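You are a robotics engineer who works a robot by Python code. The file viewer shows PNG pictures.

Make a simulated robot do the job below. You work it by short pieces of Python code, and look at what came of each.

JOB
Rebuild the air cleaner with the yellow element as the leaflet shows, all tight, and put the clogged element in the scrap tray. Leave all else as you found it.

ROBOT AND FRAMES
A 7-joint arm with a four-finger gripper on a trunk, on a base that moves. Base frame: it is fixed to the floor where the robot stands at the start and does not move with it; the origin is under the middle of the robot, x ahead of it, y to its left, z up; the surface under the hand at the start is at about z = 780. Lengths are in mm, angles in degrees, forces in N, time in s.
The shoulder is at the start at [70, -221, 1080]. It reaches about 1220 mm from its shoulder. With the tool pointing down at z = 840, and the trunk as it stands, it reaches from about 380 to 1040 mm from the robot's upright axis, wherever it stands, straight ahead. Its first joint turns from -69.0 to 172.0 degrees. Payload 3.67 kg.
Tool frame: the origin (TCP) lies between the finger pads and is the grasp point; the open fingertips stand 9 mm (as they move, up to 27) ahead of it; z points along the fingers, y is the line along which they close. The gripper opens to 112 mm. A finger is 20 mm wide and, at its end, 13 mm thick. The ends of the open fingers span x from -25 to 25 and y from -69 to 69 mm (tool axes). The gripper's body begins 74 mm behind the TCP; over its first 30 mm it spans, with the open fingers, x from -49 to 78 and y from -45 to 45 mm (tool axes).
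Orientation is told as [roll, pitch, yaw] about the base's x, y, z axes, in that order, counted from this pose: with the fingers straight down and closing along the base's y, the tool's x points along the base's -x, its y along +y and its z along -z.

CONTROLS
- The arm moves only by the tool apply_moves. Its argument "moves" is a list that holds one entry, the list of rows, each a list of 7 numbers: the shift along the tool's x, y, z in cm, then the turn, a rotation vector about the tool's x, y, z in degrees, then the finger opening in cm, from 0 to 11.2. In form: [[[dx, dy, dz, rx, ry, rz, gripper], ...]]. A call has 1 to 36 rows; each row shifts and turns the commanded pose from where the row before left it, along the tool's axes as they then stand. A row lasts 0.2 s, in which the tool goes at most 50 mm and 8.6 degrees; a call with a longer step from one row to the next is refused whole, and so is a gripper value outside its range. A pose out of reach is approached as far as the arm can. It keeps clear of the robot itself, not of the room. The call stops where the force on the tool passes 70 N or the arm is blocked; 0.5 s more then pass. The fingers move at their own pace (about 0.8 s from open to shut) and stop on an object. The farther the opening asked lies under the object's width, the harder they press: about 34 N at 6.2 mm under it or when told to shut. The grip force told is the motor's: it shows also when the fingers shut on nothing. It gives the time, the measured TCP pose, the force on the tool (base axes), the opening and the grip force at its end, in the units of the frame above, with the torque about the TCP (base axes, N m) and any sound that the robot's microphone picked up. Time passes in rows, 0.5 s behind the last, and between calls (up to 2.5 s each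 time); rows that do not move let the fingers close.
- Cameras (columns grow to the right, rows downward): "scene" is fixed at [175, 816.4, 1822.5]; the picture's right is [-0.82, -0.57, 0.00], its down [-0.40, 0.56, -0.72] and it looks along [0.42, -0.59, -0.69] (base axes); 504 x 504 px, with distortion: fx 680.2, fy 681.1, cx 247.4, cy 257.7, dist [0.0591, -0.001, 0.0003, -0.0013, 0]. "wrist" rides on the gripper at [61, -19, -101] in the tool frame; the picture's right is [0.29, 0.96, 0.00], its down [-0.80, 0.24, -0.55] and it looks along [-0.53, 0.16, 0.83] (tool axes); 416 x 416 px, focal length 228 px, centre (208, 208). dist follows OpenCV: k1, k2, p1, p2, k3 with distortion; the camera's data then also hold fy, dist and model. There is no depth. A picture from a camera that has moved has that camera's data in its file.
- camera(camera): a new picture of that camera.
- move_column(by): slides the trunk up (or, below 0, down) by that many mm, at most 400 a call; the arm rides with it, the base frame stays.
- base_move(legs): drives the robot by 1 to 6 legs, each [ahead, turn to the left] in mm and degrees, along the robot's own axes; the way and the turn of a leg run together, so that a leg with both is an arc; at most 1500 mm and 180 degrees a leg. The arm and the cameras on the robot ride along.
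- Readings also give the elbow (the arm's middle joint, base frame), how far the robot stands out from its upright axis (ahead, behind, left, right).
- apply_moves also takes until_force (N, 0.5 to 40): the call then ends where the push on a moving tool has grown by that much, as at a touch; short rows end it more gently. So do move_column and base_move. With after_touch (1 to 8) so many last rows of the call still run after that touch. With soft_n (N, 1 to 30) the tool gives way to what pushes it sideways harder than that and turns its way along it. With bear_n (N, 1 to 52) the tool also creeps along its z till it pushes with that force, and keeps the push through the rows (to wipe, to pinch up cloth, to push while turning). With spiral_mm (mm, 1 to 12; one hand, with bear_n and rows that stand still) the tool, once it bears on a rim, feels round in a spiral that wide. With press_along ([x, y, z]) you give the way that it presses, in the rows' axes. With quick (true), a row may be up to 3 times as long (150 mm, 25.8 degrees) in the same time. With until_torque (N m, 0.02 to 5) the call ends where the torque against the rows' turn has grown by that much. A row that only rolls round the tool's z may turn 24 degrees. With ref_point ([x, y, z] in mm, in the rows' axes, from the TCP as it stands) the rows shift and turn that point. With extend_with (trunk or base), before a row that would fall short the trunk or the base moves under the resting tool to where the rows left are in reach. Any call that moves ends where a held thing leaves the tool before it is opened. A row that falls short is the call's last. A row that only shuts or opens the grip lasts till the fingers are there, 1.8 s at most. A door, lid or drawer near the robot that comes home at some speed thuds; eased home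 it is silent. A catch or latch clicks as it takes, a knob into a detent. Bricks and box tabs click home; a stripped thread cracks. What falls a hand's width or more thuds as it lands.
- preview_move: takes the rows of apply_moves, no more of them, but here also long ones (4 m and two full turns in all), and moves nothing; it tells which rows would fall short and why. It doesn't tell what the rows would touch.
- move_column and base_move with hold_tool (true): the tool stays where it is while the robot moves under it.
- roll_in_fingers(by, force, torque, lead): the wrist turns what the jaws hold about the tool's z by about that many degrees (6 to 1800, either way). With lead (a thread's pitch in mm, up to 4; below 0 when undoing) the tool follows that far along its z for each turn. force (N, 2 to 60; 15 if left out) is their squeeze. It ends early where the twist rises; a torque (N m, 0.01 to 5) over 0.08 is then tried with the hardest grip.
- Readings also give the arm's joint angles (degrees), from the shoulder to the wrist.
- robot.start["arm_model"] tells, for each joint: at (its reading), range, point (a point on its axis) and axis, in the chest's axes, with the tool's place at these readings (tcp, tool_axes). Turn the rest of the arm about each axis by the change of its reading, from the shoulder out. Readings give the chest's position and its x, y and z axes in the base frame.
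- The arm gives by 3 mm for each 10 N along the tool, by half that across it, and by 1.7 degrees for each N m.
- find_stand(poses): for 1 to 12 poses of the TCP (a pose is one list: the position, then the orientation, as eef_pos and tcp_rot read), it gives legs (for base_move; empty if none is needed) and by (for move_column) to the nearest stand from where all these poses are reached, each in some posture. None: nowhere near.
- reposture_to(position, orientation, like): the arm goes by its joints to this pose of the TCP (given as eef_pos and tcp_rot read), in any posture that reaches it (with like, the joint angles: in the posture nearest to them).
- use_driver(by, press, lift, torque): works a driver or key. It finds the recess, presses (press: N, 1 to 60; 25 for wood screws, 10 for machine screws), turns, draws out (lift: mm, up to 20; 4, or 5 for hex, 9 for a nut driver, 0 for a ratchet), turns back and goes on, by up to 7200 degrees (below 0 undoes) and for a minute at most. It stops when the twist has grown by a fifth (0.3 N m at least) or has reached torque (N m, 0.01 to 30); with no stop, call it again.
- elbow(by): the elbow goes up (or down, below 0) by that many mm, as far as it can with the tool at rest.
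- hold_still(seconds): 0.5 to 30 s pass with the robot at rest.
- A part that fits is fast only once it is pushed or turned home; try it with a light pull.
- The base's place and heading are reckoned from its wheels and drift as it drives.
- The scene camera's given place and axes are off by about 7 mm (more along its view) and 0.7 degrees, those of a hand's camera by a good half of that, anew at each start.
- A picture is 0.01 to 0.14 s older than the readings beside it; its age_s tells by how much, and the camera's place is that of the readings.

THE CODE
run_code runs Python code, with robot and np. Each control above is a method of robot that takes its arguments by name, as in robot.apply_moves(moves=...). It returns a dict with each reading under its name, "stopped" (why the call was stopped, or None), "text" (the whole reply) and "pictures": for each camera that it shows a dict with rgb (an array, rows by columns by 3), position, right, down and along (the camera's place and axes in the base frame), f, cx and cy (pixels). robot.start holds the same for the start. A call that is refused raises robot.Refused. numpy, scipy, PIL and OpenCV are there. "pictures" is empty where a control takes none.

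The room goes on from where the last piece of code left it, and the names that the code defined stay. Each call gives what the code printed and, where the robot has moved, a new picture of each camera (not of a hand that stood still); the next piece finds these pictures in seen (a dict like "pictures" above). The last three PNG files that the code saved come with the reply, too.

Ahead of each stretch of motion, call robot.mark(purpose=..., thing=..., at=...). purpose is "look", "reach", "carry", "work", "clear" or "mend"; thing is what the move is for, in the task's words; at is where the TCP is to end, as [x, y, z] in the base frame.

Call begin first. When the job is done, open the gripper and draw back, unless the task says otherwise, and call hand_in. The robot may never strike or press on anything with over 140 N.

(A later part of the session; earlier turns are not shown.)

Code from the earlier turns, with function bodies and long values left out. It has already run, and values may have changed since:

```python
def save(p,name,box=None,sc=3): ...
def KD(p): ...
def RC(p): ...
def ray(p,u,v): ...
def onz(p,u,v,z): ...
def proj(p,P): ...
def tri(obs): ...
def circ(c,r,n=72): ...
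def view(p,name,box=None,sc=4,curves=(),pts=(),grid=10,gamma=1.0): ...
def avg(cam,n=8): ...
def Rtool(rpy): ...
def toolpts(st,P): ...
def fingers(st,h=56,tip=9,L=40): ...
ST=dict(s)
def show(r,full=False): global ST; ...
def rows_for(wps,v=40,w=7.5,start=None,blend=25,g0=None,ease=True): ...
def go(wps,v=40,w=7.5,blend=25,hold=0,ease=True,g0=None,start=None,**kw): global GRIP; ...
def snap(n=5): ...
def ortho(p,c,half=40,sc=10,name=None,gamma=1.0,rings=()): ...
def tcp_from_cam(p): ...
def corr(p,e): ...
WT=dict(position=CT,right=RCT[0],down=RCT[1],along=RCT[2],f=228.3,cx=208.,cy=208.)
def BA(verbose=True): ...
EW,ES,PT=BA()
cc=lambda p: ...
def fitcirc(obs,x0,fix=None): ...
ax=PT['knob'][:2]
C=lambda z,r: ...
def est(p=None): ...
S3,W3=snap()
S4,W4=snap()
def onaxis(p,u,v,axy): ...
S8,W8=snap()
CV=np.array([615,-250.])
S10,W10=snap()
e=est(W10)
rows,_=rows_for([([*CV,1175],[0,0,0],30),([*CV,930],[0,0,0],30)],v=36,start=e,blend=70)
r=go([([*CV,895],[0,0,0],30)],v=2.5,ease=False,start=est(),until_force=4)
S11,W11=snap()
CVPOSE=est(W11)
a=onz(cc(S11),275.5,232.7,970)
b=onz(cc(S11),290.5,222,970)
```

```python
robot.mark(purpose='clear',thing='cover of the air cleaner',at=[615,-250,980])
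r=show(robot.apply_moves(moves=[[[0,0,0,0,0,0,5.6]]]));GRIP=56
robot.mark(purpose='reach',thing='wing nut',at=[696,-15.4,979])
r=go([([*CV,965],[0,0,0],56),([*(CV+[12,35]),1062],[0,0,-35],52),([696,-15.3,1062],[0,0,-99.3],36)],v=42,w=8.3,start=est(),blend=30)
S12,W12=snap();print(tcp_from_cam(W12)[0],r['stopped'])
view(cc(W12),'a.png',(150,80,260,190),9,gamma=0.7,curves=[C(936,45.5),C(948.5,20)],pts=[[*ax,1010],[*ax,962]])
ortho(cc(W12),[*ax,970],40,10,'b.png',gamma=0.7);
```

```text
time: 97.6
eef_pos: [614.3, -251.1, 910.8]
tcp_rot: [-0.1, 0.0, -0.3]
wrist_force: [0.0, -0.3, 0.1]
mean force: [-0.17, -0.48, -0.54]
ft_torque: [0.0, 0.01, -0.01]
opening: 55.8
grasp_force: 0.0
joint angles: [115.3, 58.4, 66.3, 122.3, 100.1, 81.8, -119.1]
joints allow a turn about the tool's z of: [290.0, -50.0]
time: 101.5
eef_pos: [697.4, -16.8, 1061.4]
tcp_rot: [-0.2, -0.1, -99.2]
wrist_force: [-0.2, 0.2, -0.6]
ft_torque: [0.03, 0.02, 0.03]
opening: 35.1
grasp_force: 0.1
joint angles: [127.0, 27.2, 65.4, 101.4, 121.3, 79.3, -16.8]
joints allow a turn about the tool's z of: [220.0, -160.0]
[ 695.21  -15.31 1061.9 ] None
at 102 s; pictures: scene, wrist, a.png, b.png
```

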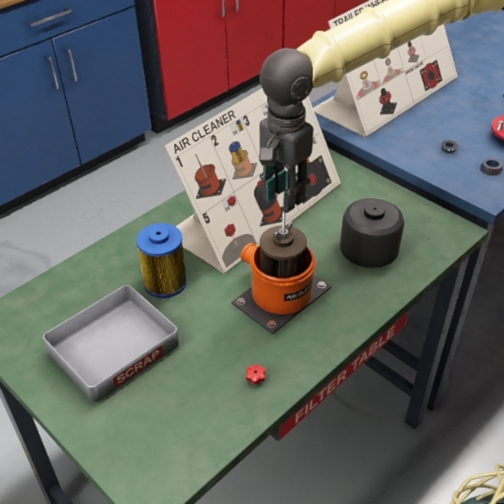

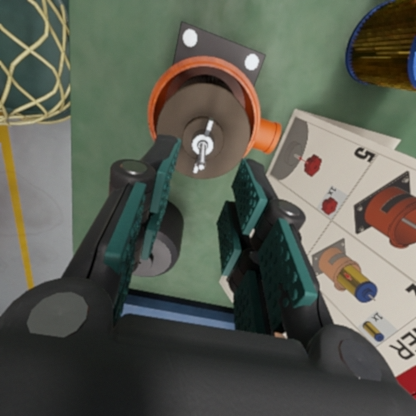

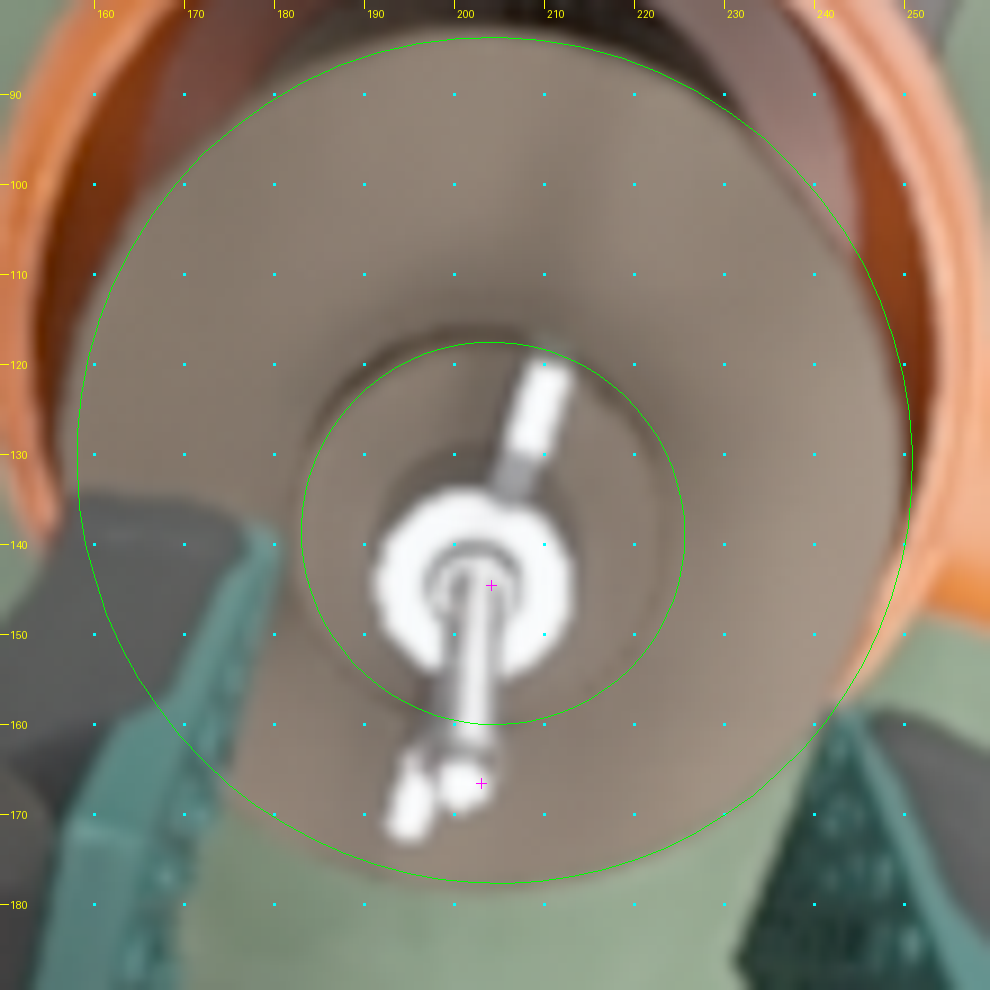

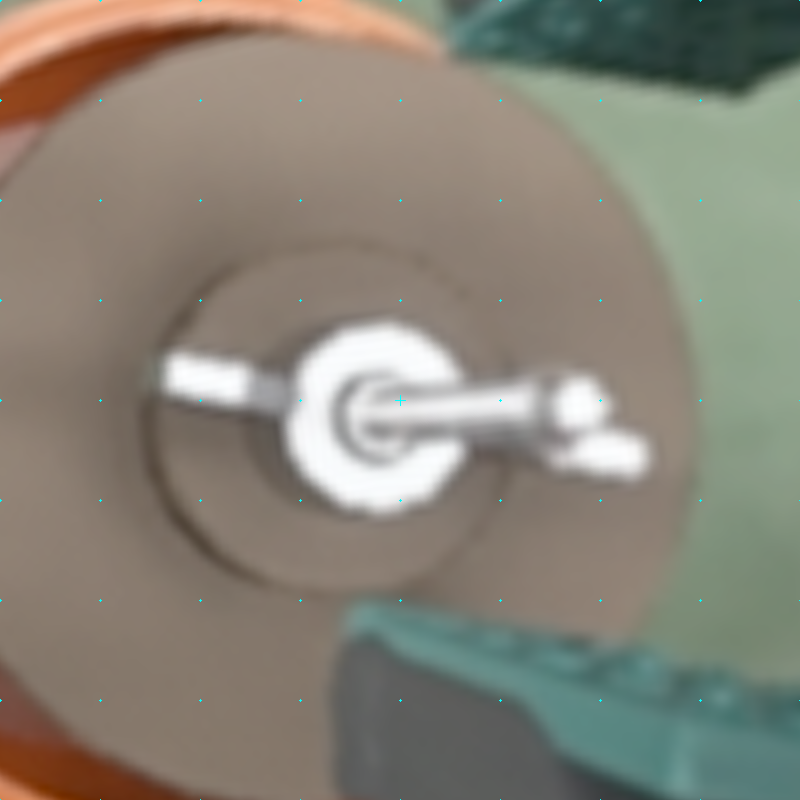

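```python
def intool(u,v,z): return onz(corr(WT,EW),u,v,z)
def tcp_vis(p,u,v,X):
    """TCP position that makes pixel (u,v) fall on known point X (height taken from readings)"""
    e=est(p);R=Rtool(e['tcp_rot']);q=corr(WT,EW);d=R@ray(q,u,v);o=e['eef_pos']+R@q['position'];Y=o+d*(X[2]-o[2])/d[2]
    return dict(eef_pos=e['eef_pos']+(np.array(X)-Y),tcp_rot=e['tcp_rot'])
print(tcp_vis(W12,201.2,166.8,[*ax,1010]),tcp_vis(W12,202.2,144.6,[*ax,962]),est(W12))
for p,u,v,z in[(W8,201.3,165.7,1010),(W4,200,198.2,1015.5),(W3,200.2,197.4,1015.5)]:print(intool(u,v,tcp_from_cam(p)[0][2]-z))
e=tcp_vis(W12,202.2,144.6,[*ax,962])
r=go([([*ax,1030],[0,0,-100],32),([*ax,979.5],[0,0,-100],30)],v=22,start=e)
r=show(robot.apply_moves(moves=[[[0,0,0,0,0,0,0.6],[0,0,0,0,0,0,0.6],[0,0,0,0,0,0,0.6]]]));GRIP=6
S13,W13=snap();print(tcp_from_cam(W13)[0],r['stopped'])
view(cc(W13),'a.png',(120,100,300,280),5,gamma=0.7)
view(cc(S13),'b.png',(240,170,330,260),10,gamma=0.6)
```

```text
{'eef_pos': array([ 696.44,  -15.08, 1061.65]), 'tcp_rot': array([ -0.24,  -0.14, -99.17])} {'eef_pos': array([ 696.81,  -15.22, 1061.65]), 'tcp_rot': array([ -0.24,  -0.14, -99.17])} {'eef_pos': array([ 696.3 ,  -16.05, 1061.65]), 'tcp_rot': array([ -0.24,  -0.14, -99.17])}
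[-0.63  0.06 55.17]
[0.37 0.03 8.02]
[0.67 0.06 8.42]
time: 103.8
eef_pos: [695.9, -16.6, 978.1]
tcp_rot: [0.0, 0.4, -100.3]
wrist_force: [-0.4, 0.2, -0.4]
ft_torque: [0.02, 0.02, -0.04]
opening: 28.8
grasp_force: 0.1
joint angles: [122.9, 27.1, 62.1, 104.9, 116.2, 72.7, -13.2]
joints allow a turn about the tool's z of: [220.0, -160.0]
time: 105.0
eef_pos: [696.7, -15.7, 978.5]
tcp_rot: [0.0, 0.4, -100.3]
wrist_force: [1.2, -2.5, 1.0]
mean force: [0.97, -0.69, 0.54]
ft_torque: [-0.03, -0.06, -0.01]
opening: 16.1
grasp_force: 29.7
joint angles: [123.0, 27.0, 62.1, 104.8, 116.2, 72.7, -13.2]
joints allow a turn about the tool's z of: [220.0, -160.0]
[695.05 -14.5  979.2 ] None
at 105 s; pictures: scene, wrist, a.png, b.png
```

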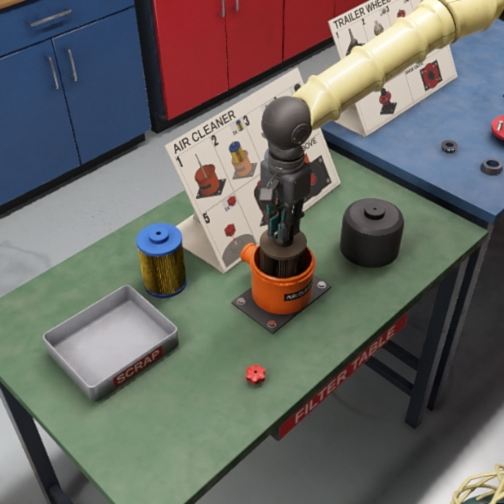

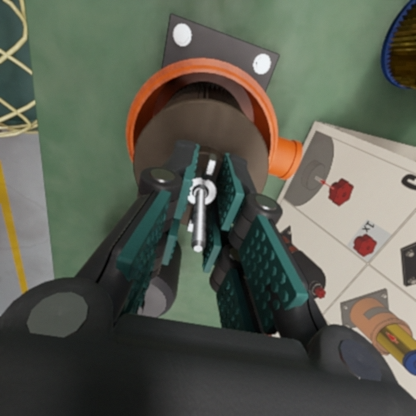

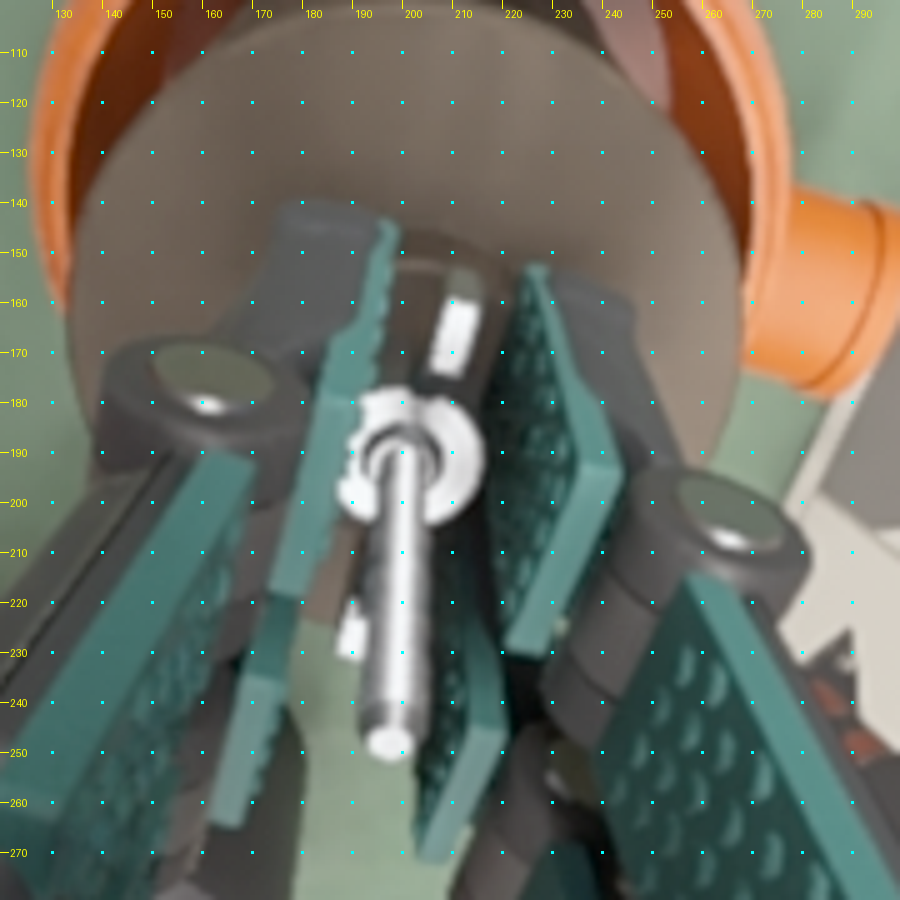

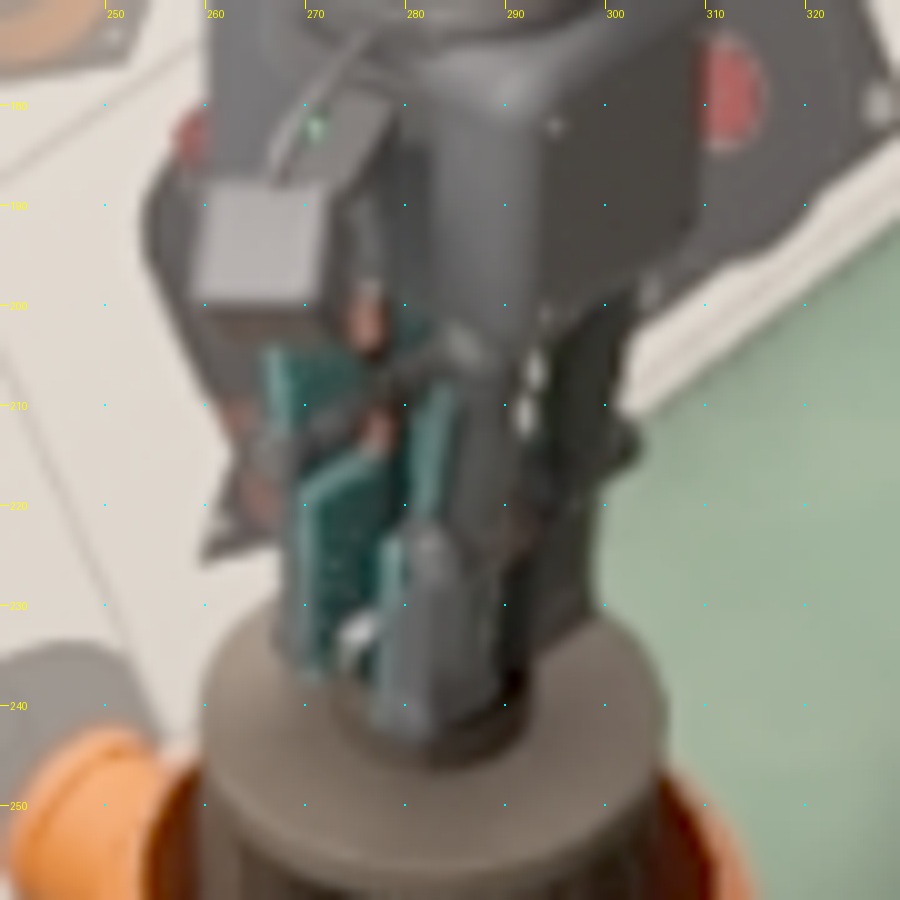

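```python
robot.mark(purpose='work',thing='wing nut',at=[696,-15.2,984])
rows=[[0,0,0,0,0,-a,0.6] for a in (4,6,8,12,16,22,22,22,20,12)]
r=show(robot.apply_moves(moves=[rows],until_torque=2.0))
S14,W14=snap();print(tcp_from_cam(W14)[0],r['stopped'])
view(cc(W14),'a.png',(120,100,300,280),5,gamma=0.7)
```

```text
time: 107.4
eef_pos: [695.1, -15.2, 979.9]
tcp_rot: [-0.1, -0.2, 44.2]
wrist_force: [0.5, -1.1, 1.7]
ft_torque: [0.03, 0.02, -0.02]
opening: 16.1
grasp_force: 29.7
joint angles: [111.3, 30.8, 77.2, 104.8, 107.0, 83.9, -153.0]
joints allow a turn about the tool's z of: [360.0, -20.0]
[694.18 -14.79 979.18] None
at 107 s; pictures: scene, wrist, a.png
```

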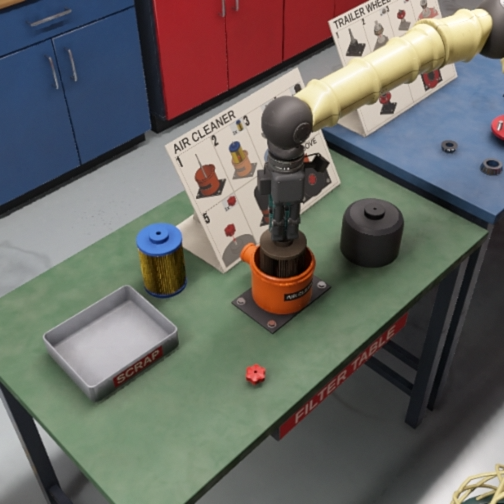

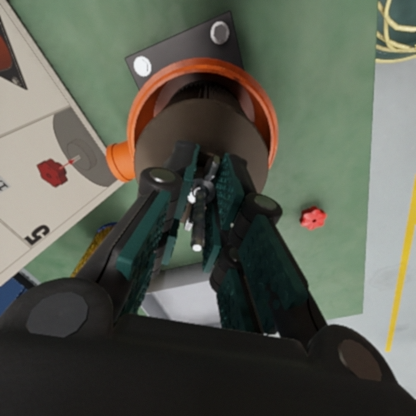

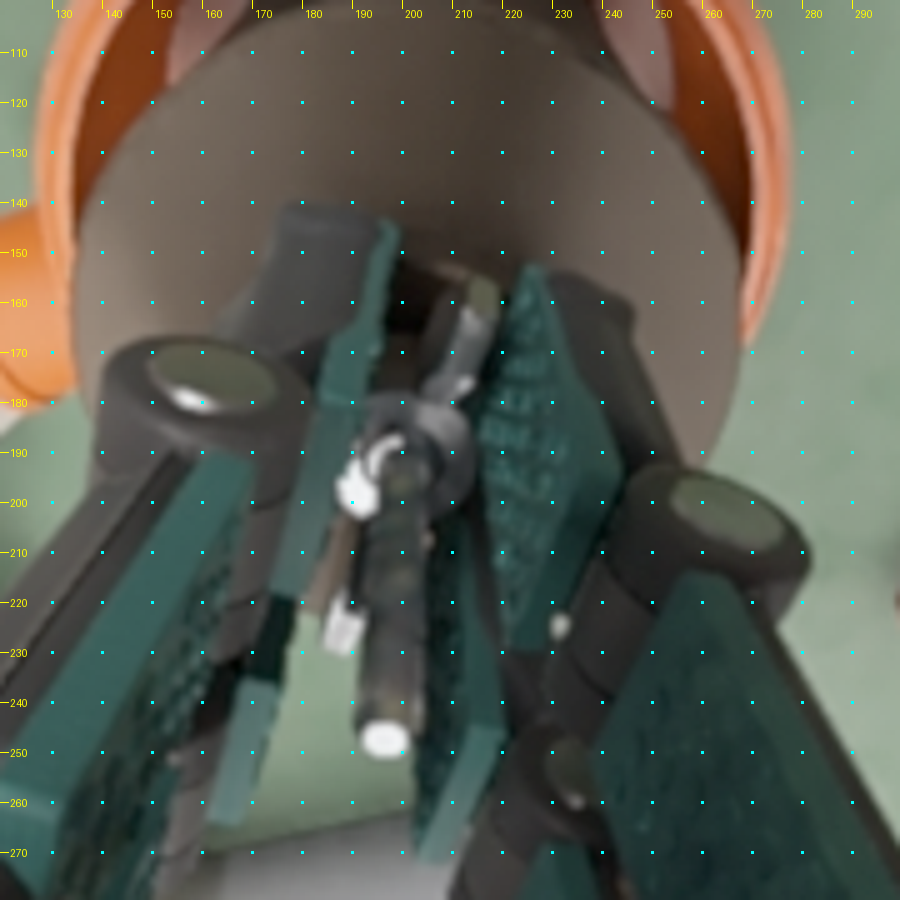

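```python
HALF=[8.5,19,24,24,24,24,24,24,8.5];HALF=[a*180/sum(HALF) for a in HALF];print(sum(HALF),max(HALF))
def undo_stroke(down):
    rows=[[0,0,0,0,0,0,5.8]]
    rows+=[[0,0,down/10 if i==0 else 0,0,0,a,5.8] for i,a in enumerate(HALF)]
    rows+=[[0,0,0,0,0,0,0.6]]
    rows+=[[0,0,-0.17 if i==8 else 0,0,0,-a,0.6] for i,a in enumerate(HALF)]
    rows+=[[0,0,0,0,0,0,0.6]]*2
    global ST
    r=robot.apply_moves(moves=[rows]);ST=r
    print(r['time'],r['eef_pos'],r['tcp_rot'],r['wrist_force'],r.get('mean force'),r['ft_torque'],r['opening'],r['stopped'],[l for l in r['text'].splitlines() if 'sound' in l or 'heard' in l])
    return r
NST=0
r=undo_stroke(-0.4);NST+=1
r=undo_stroke(1.2);NST+=1
S15,W15=snap();print(tcp_from_cam(W15)[0],r['stopped'])
view(cc(W15),'a.png',(120,100,300,280),5,gamma=0.7)
```

```text
180.0 24.0
113.3 [695.2, -15.2, 979.6] [0.0, -0.1, 44.0] [1.2, -1.1, -3.0] [0.44, -0.75, -3.71] [-0.05, -0.06, -0.01] 16.1 None []
120.0 [696.2, -15.7, 980.2] [0.1, -0.4, 44.1] [3.5, 1.2, -3.7] [3.35, 1.5, -3.56] [0.0, -0.08, -0.02] 16.1 None []
[694.96 -15.63 980.45] None
at 120 s; pictures: scene, wrist, a.png
```

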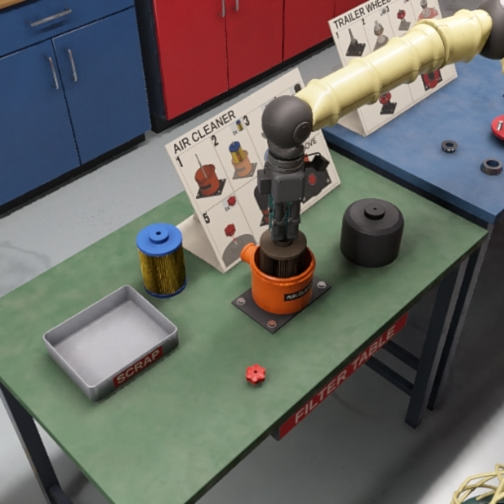

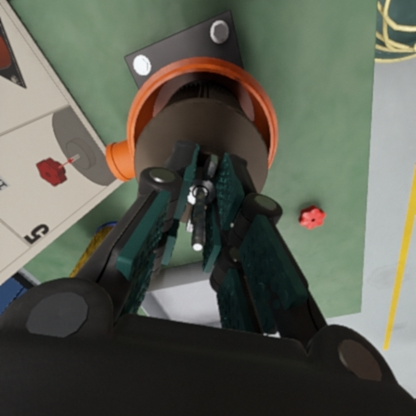

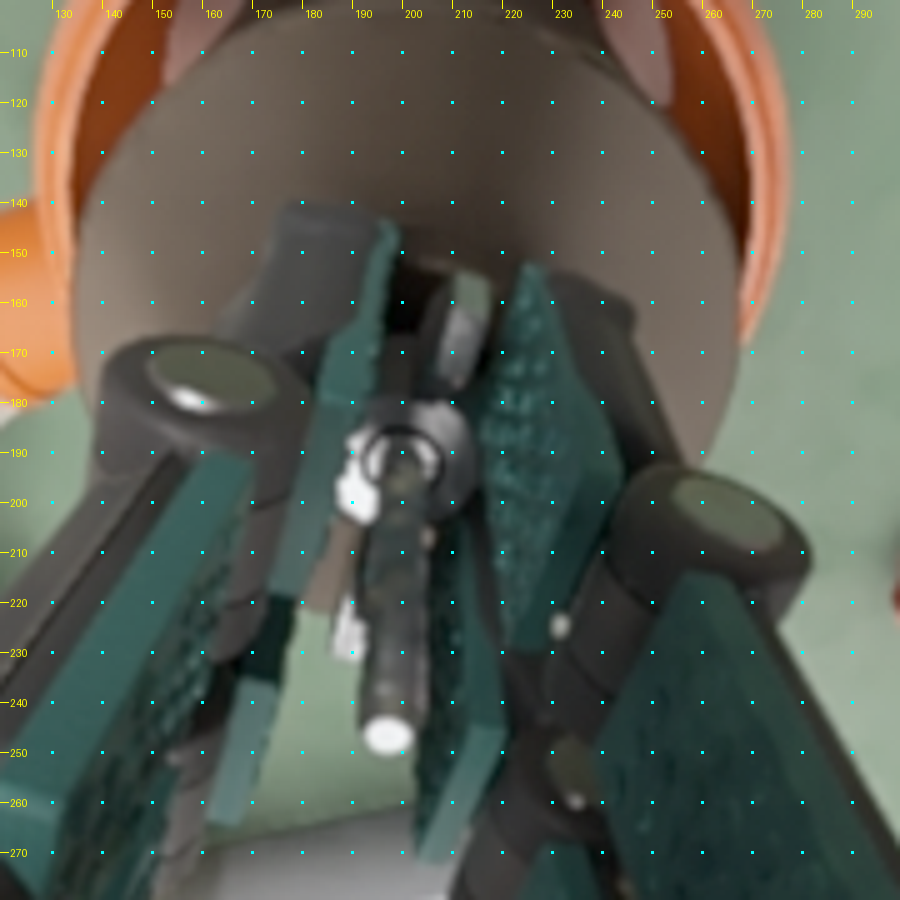

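```python
def latfix(gain=0.1):
    f=np.array(ST.get('mean force') or ST['wrist_force'],float);f[2]=0
    d=Rtool(ST['tcp_rot']).T@f*gain
    return np.clip(d[:2],-0.7,0.7)/10
def brief(r): print(r['time'],r['eef_pos'],r['tcp_rot'],r['wrist_force'],r.get('mean force'),r['ft_torque'],r['opening'],r['stopped'],[l for l in r['text'].splitlines() if 'sound' in l or 'heard' in l])
def undo_stroke(down):
    global ST
    lx,ly=map(float,latfix())
    rows=[[0,0,0,0,0,0,5.8]]
    rows+=[[lx,ly,down/10,0,0,a,5.8] if i==0 else [0,0,0,0,0,a,5.8] for i,a in enumerate(HALF)]
    rows+=[[0,0,0,0,0,0,0.6]]
    rows+=[[0,0,-0.17 if i==8 else 0,0,0,-a,0.6] for i,a in enumerate(HALF)]
    rows+=[[0,0,0,0,0,0,0.6]]*2
    r=robot.apply_moves(moves=[rows]);ST=r;brief(r);return r
for i in range(8):
    r=undo_stroke(1.2);NST+=1
    if r['stopped'] or r['mean force'][2]>-1.8 or abs(r['opening']-16.1)>1.5 or np.hypot(*r['mean force'][:2])>10: break
print(NST)
S16,W16=snap();print(tcp_from_cam(W16)[0],r['stopped'])
view(cc(W16),'a.png',(120,100,300,280),5,gamma=0.7)
view(cc(S16),'b.png',(240,170,330,260),10,gamma=0.6)
```

```text
126.3 [696.1, -15.8, 980.7] [0.0, -0.1, 44.0] [-1.0, 2.0, -2.0] [-1.72, 1.64, -2.32] [-0.02, 0.02, 0.02] 16.1 None []
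132.2 [696.2, -16.0, 981.2] [0.0, -0.4, 43.9] [1.5, -1.1, -2.2] [0.8, -2.23, -1.61] [0.0, -0.04, 0.0] 16.5 None []
4
[696.16 -15.24 980.89] None
at 132 s; pictures: scene, wrist, a.png, b.png
```

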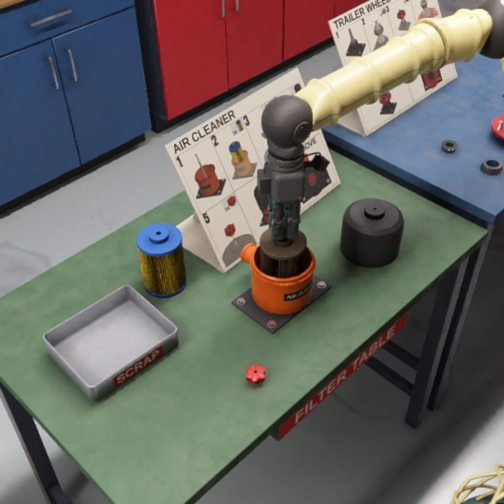

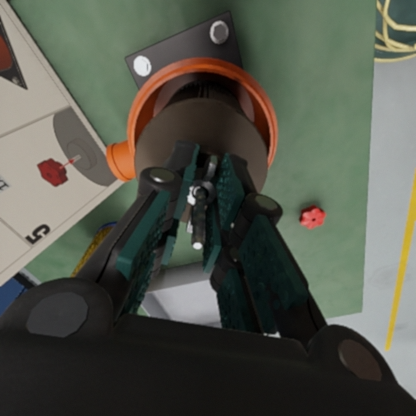

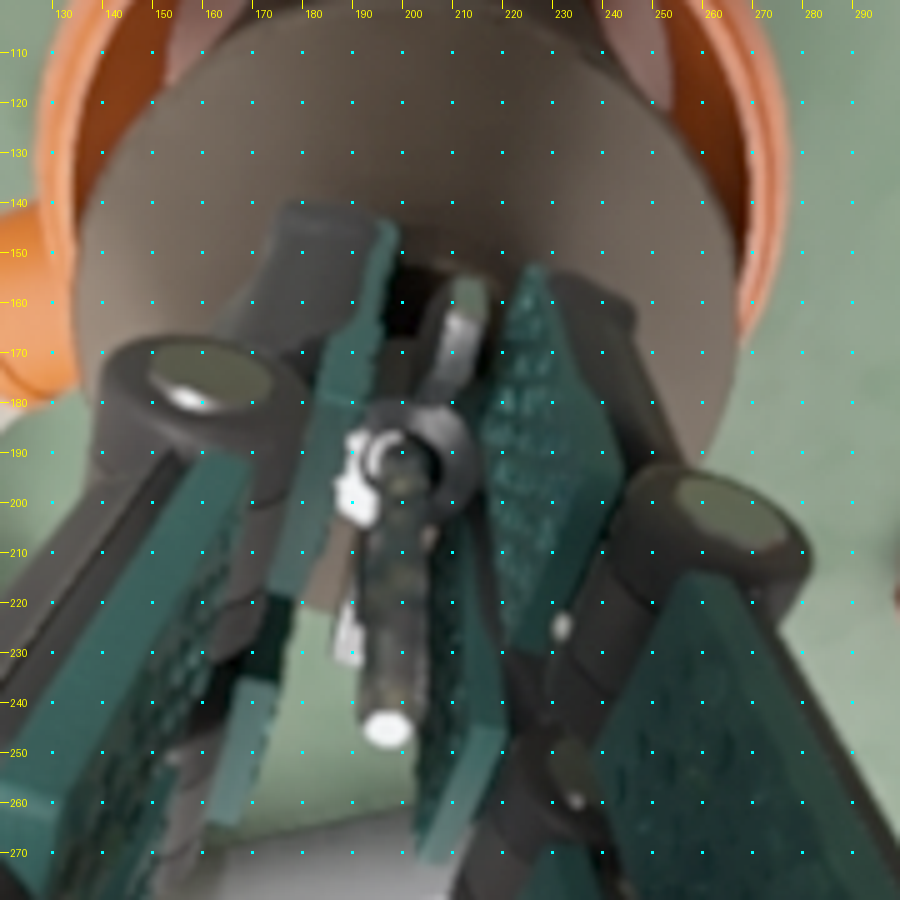

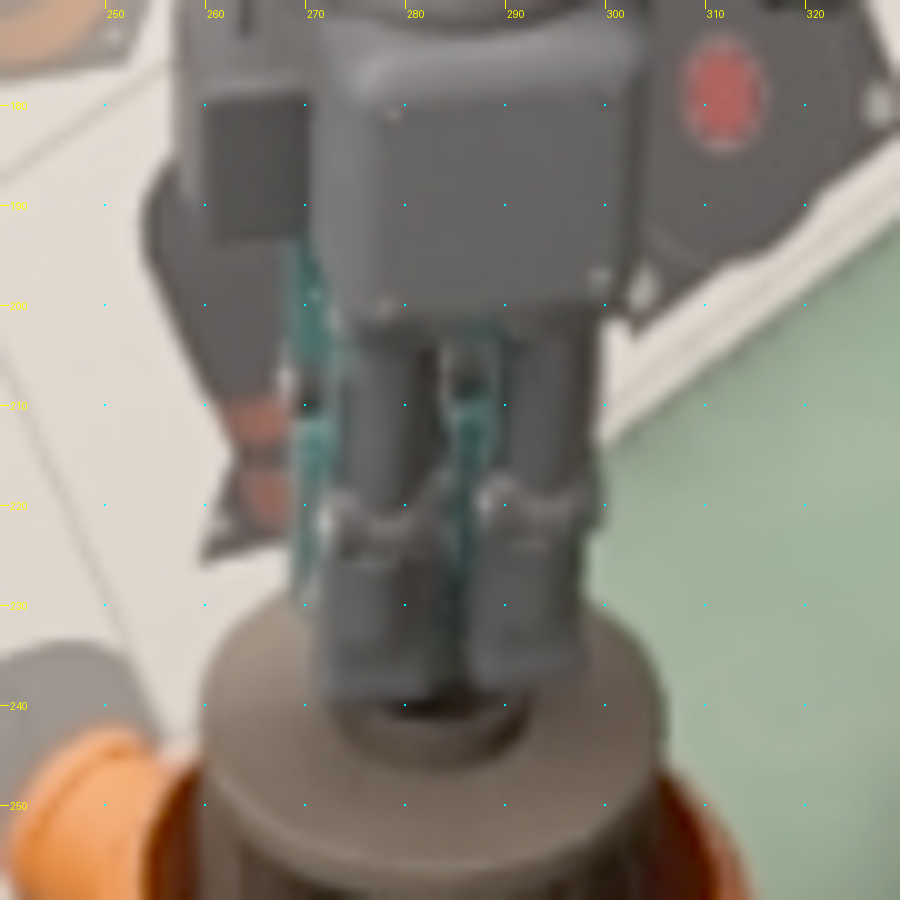

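```python
def undo_stroke(down,pull=2.6):
    global ST
    lx,ly=map(float,latfix(0.06))
    rows=[[0,0,0,0,0,0,5.8]]
    rows+=[[lx,ly,down/10,0,0,a,5.8] if i==0 else [0,0,0,0,0,a,5.8] for i,a in enumerate(HALF)]
    rows+=[[0,0,0,0,0,0,0.6]]
    rows+=[[0,0,-pull/10 if i==8 else 0,0,0,-a,0.6] for i,a in enumerate(HALF)]
    rows+=[[0,0,0,0,0,0,0.6]]*2
    r=robot.apply_moves(moves=[rows]);ST=r;brief(r);return r
for i in range(8):
    r=undo_stroke(0.7 if i==0 else 2.0);NST+=1
    if r['stopped'] or r['mean force'][2]>-1.8 or abs(r['opening']-16.1)>1.5 or np.hypot(*r['mean force'][:2])>10: break
print(NST)
S16,W16=snap();print(tcp_from_cam(W16)[0],r['stopped'])
view(cc(W16),'a.png',(120,100,300,280),5,gamma=0.7)
view(cc(S16),'b.png',(240,170,330,260),10,gamma=0.6)
```

```text
138.1 [696.0, -15.6, 982.9] [0.1, -0.1, 44.0] [1.4, -0.3, -1.2] [0.78, -0.26, -1.19] [-0.04, -0.03, 0.03] 16.0 None []
5
[695.09 -14.8  983.98] None
at 138 s; pictures: scene, wrist, a.png, b.png
```

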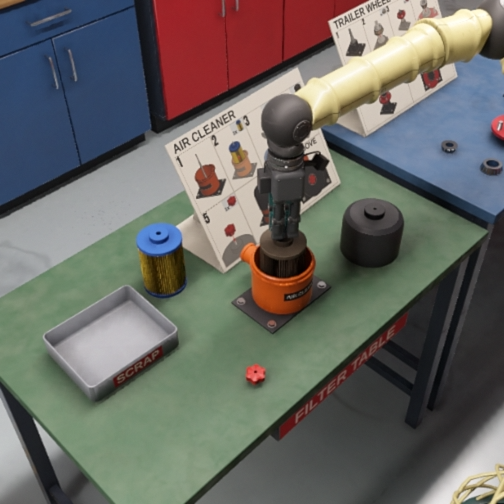

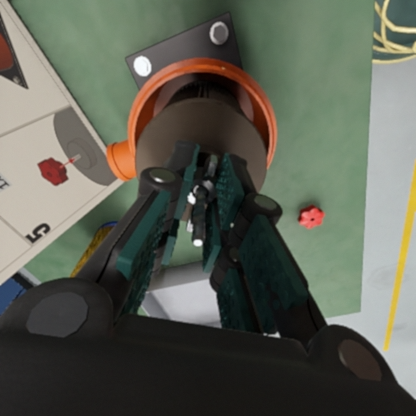

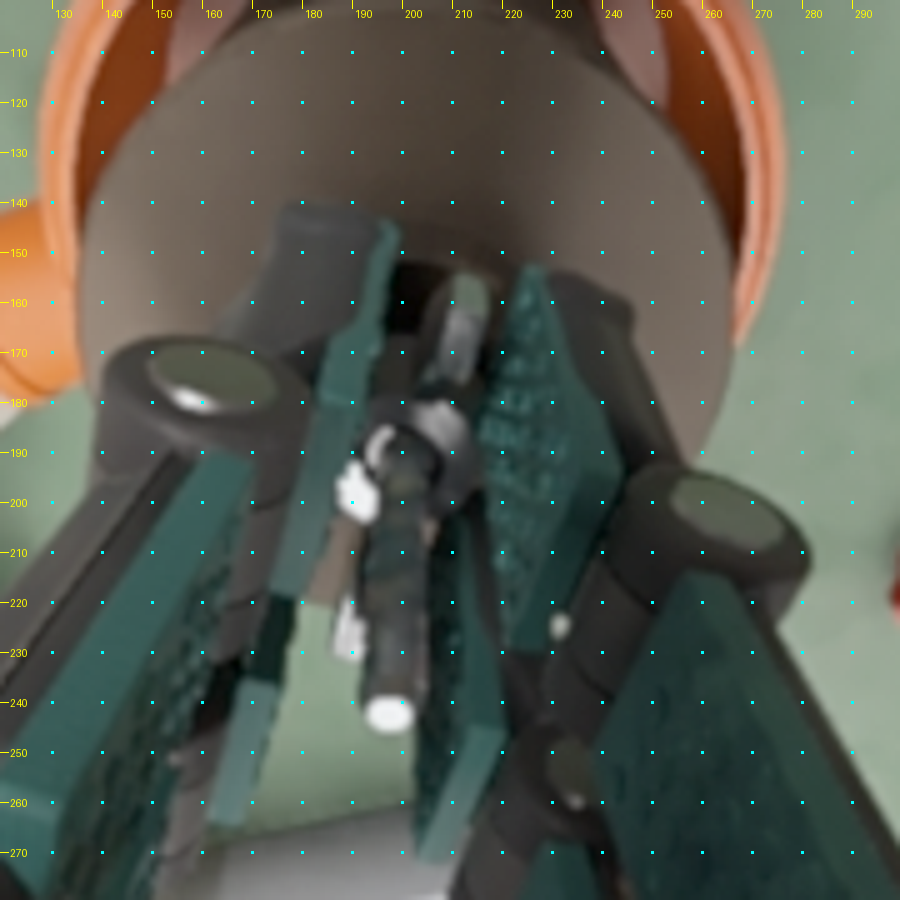

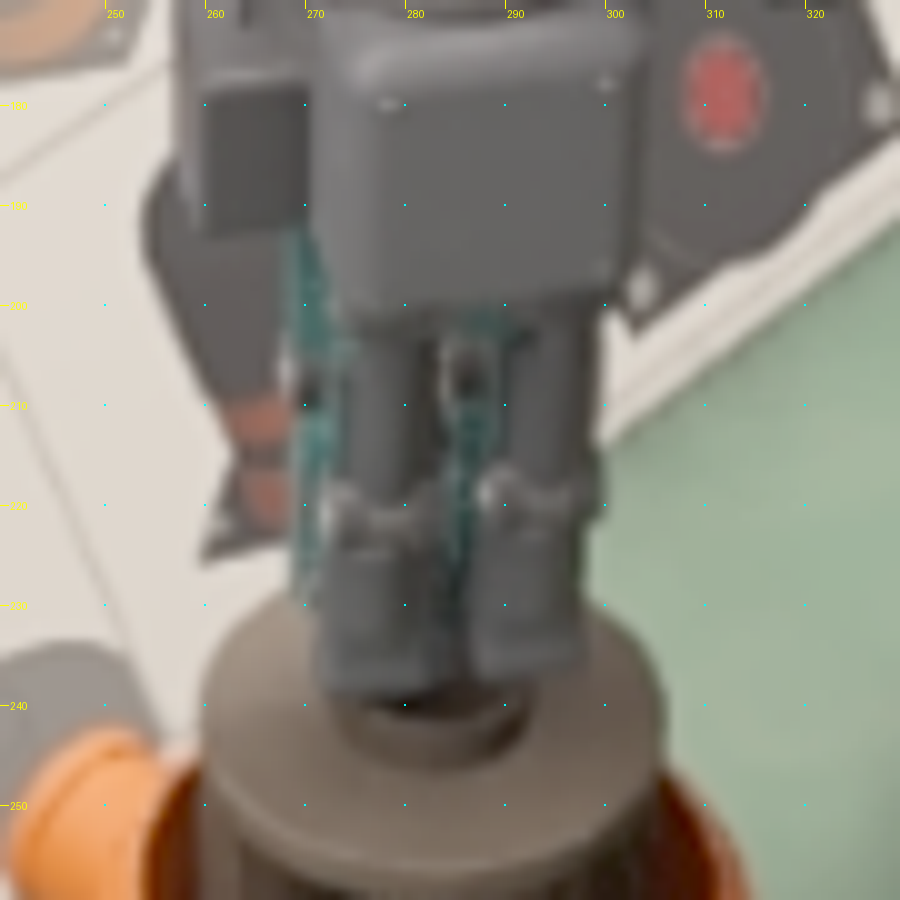

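```python
WN=np.array([712,178.])
robot.mark(purpose='carry',thing='wing nut',at=[712,178,811])
e=est(W16);print(e);NUTOFF=e
rows=[[0,0,-d/10,0,0,0,0.6] for d in (1.5,2,3,4,5)]
r=show(robot.apply_moves(moves=[rows],until_force=7))
S17,W17=snap()
view(cc(W17),'a.png',(120,100,300,280),5,gamma=0.7)
```

```text
{'eef_pos': array([695.55, -15.2 , 983.44]), 'tcp_rot': array([ 0.05, -0.18, 44.07])}
time: 139.3
eef_pos: [696.1, -15.6, 983.3]
tcp_rot: [0.2, -0.2, 43.9]
wrist_force: [-1.4, 1.8, 0.1]
ft_torque: [0.02, 0.03, -0.03]
opening: 15.5
grasp_force: 28.6
joint angles: [111.0, 30.9, 77.9, 104.6, 107.2, 84.4, -153.1]
joints allow a turn about the tool's z of: [360.0, -20.0]
stopped in row 3: the force on the tool changed by as much as was asked; the commanded pose now lies on the row's line, as far along as the tool got
at 139 s; pictures: scene, wrist, a.png
```

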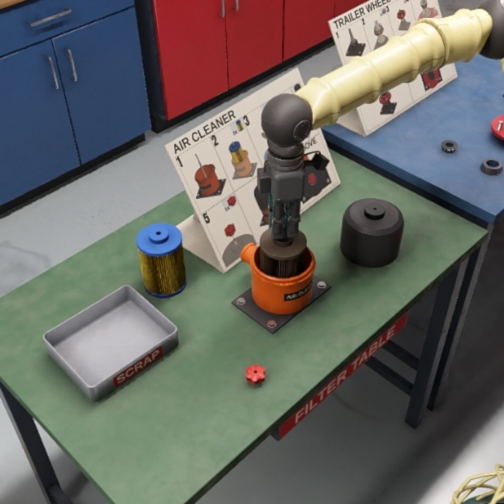

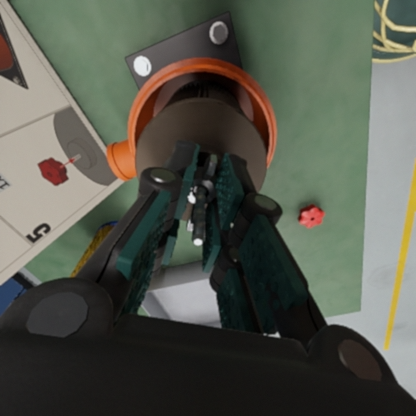

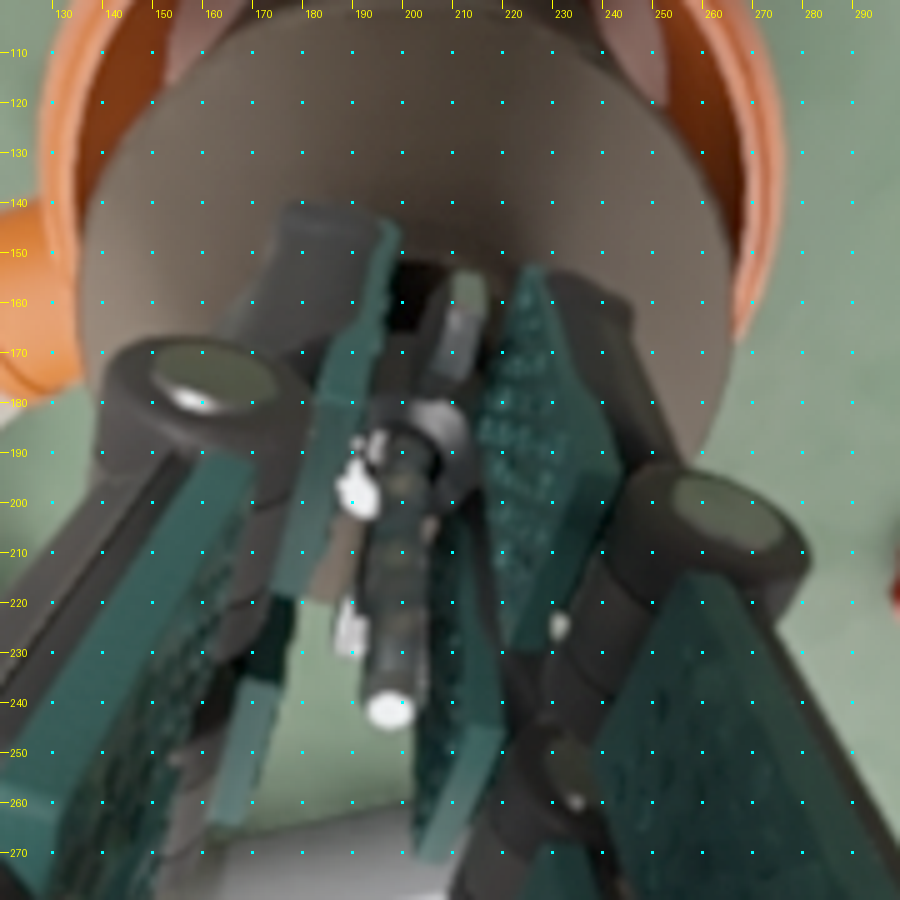

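```python
robot.mark(purpose='work',thing='wing nut',at=[696,-15.2,985])
def undo_stroke(down=0,pull=0.62):
    global ST
    lx,ly=map(float,latfix(0.05))
    rows=[[0,0,0,0,0,0,5.8]]
    rows+=[[lx,ly,down/10,0,0,a,5.8] if i==0 else [0,0,0,0,0,a,5.8] for i,a in enumerate(HALF)]
    rows+=[[0,0,0,0,0,0,0.6]]
    rows+=[[0,0,-pull/10 if i==8 else 0,0,0,-a,0.6] for i,a in enumerate(HALF)]
    r=robot.apply_moves(moves=[rows]);ST=r;brief(r);return r
def trylift():
    global ST
    r=robot.apply_moves(moves=[[[0,0,-d/10,0,0,0,0.6] for d in (1.5,2,2.5,4,5)]],until_force=6);ST=r;brief(r);return not r['stopped']
undo_stroke(0.7);NST+=1
for i in range(3):
    undo_stroke(0 if i==0 else 0.5);NST+=1
    off=trylift()
    if off: break
print(NST,off)
S17,W17=snap()
view(cc(W17),'a.png',(120,100,300,280),5,gamma=0.7)
view(cc(S17),'b.png',(240,170,330,260),10,gamma=0.6)
```

```text
145.0 [695.3, -15.5, 984.6] [0.2, -0.3, 44.4] [1.5, -1.2, 2.1] None [-0.07, -0.04, -0.02] 15.5 None []
151.0 [695.5, -15.4, 984.7] [0.1, -0.1, 43.9] [0.8, -2.0, 0.3] None [-0.04, 0.0, 0.0] 16.0 None []
152.4 [695.9, -16.7, 998.5] [0.1, -0.2, 43.9] [-0.3, -0.6, 0.0] None [0.01, -0.01, -0.02] 16.0 None []
7 True
at 152 s; pictures: scene, wrist, a.png, b.png
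```

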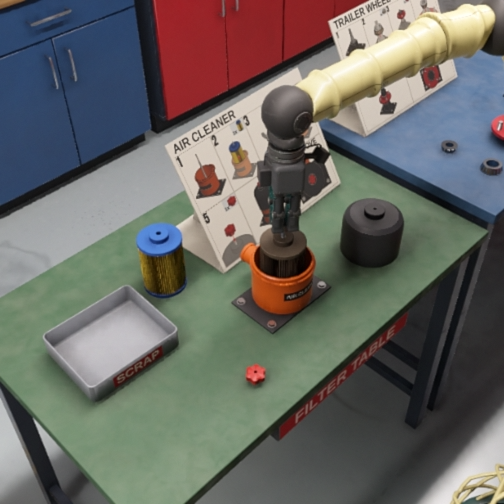

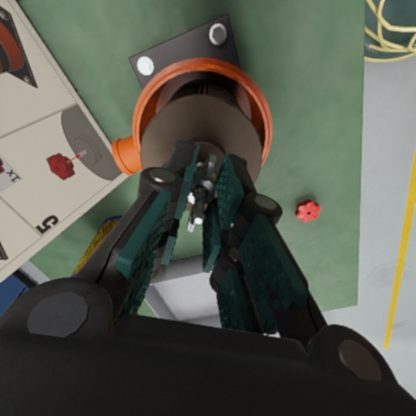

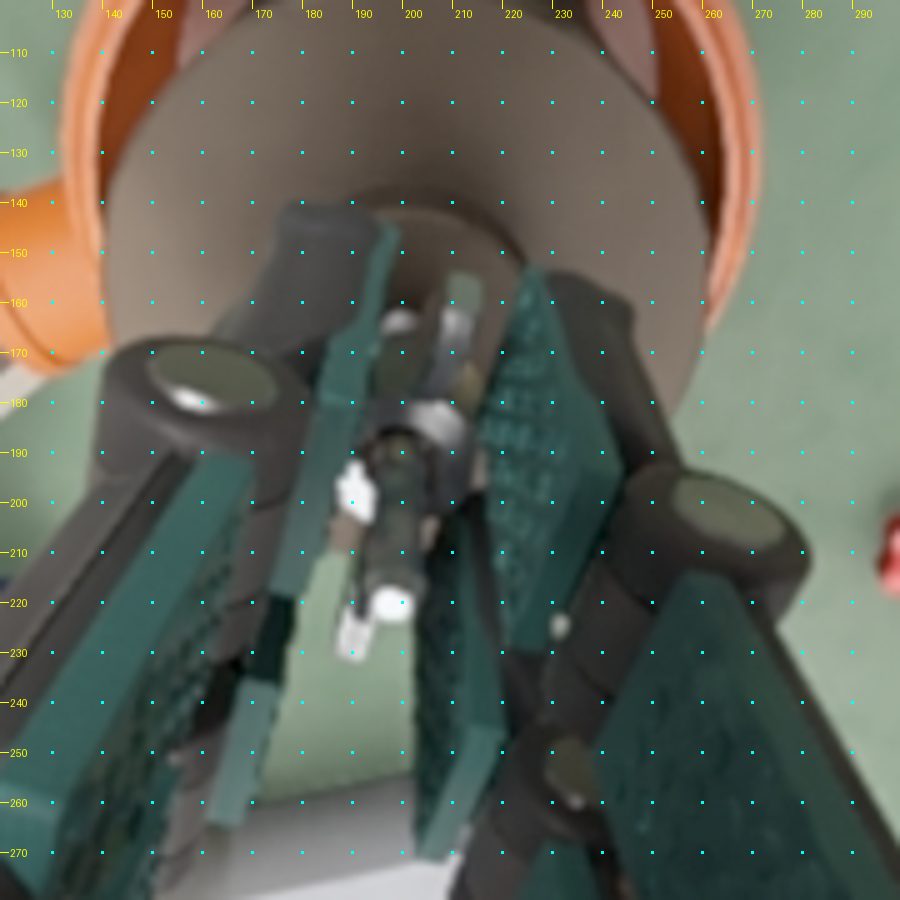

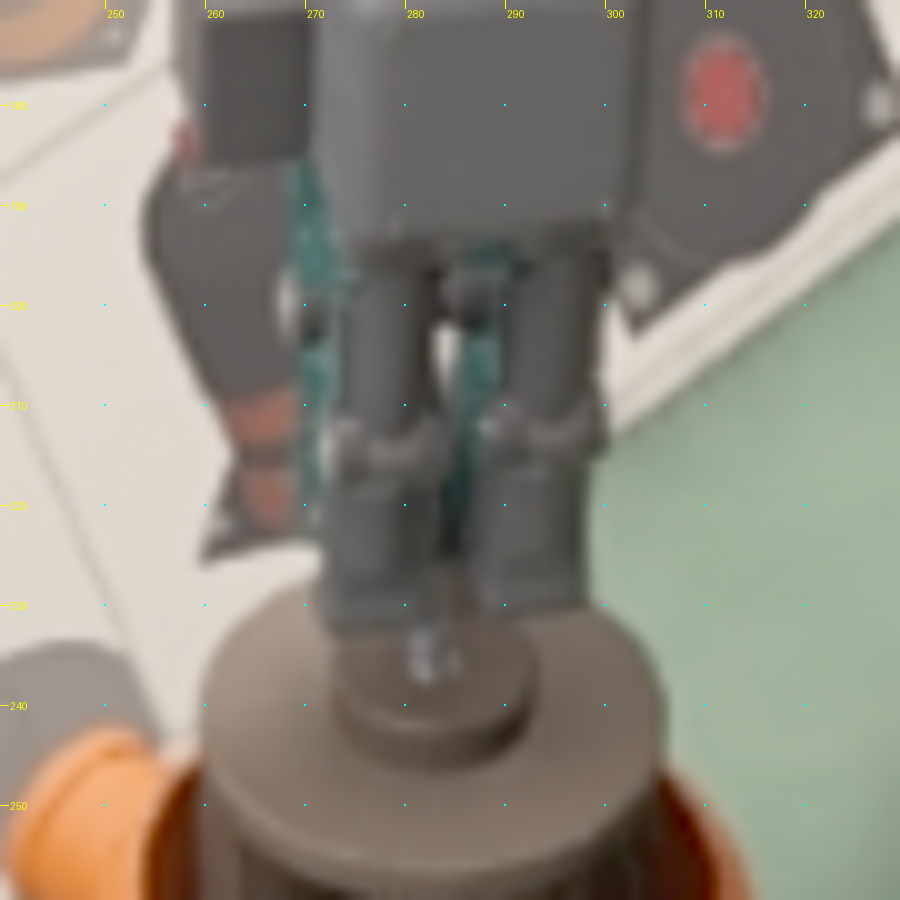

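```python
WN=np.array([705,215.])
robot.mark(purpose='carry',thing='wing nut',at=[705,215,811])
e=est(W17);print(e)
r=go([(e['eef_pos']+[0,0,74],None,6),([*WN,1072],[0,0,44],6),([*WN,1000],[0,0,44],6),([*WN,824],[0,0,44],6)][:1]+[([*(WN+[0,-55]),1072],[0,0,44],6),([*WN,1000],[0,0,44],6),([*WN,824],[0,0,44],6)],v=34,start=e,blend=20)
r=go([([*WN,800],[0,0,44],6)],v=2.5,ease=False,start=est(),until_force=3.5)
S18,W18=snap();print(tcp_from_cam(W18)[0],r['stopped'])
view(cc(W18),'a.png',(120,100,300,280),5,gamma=0.7)
view(cc(S18),'b.png',(160,300,280,400),8,gamma=0.7)
```

```text
{'eef_pos': array([695.17, -15.87, 999.12]), 'tcp_rot': array([ 0.03, -0.21, 43.89])}
time: 156.3
eef_pos: [704.8, 217.0, 824.1]
tcp_rot: [0.1, -0.2, 43.9]
wrist_force: [0.6, -0.1, -0.9]
ft_torque: [-0.01, 0.04, -0.04]
opening: 16.0
grasp_force: 26.7
joint angles: [100.7, 5.3, 73.0, 87.9, 101.7, 74.6, -144.5]
joints allow a turn about the tool's z of: [340.0, -20.0]
time: 158.3
eef_pos: [706.5, 212.9, 810.0]
tcp_rot: [0.1, -0.2, 43.9]
wrist_force: [-0.4, 0.5, 0.0]
ft_torque: [0.02, -0.03, -0.01]
opening: 16.0
grasp_force: 26.6
joint angles: [100.0, 5.5, 72.4, 88.1, 100.9, 73.8, -144.4]
joints allow a turn about the tool's z of: [340.0, -20.0]
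stopped in row 7: the force on the tool changed by as much as was asked; the commanded pose now lies on the row's line, as far along as the tool got
[703.96 214.09 811.06] stopped in row 7: the force on the tool changed by as much as was asked; the commanded pose now lies on the row's line, as far along as the tool got
at 158 s; pictures: scene, wrist, a.png, b.png
```

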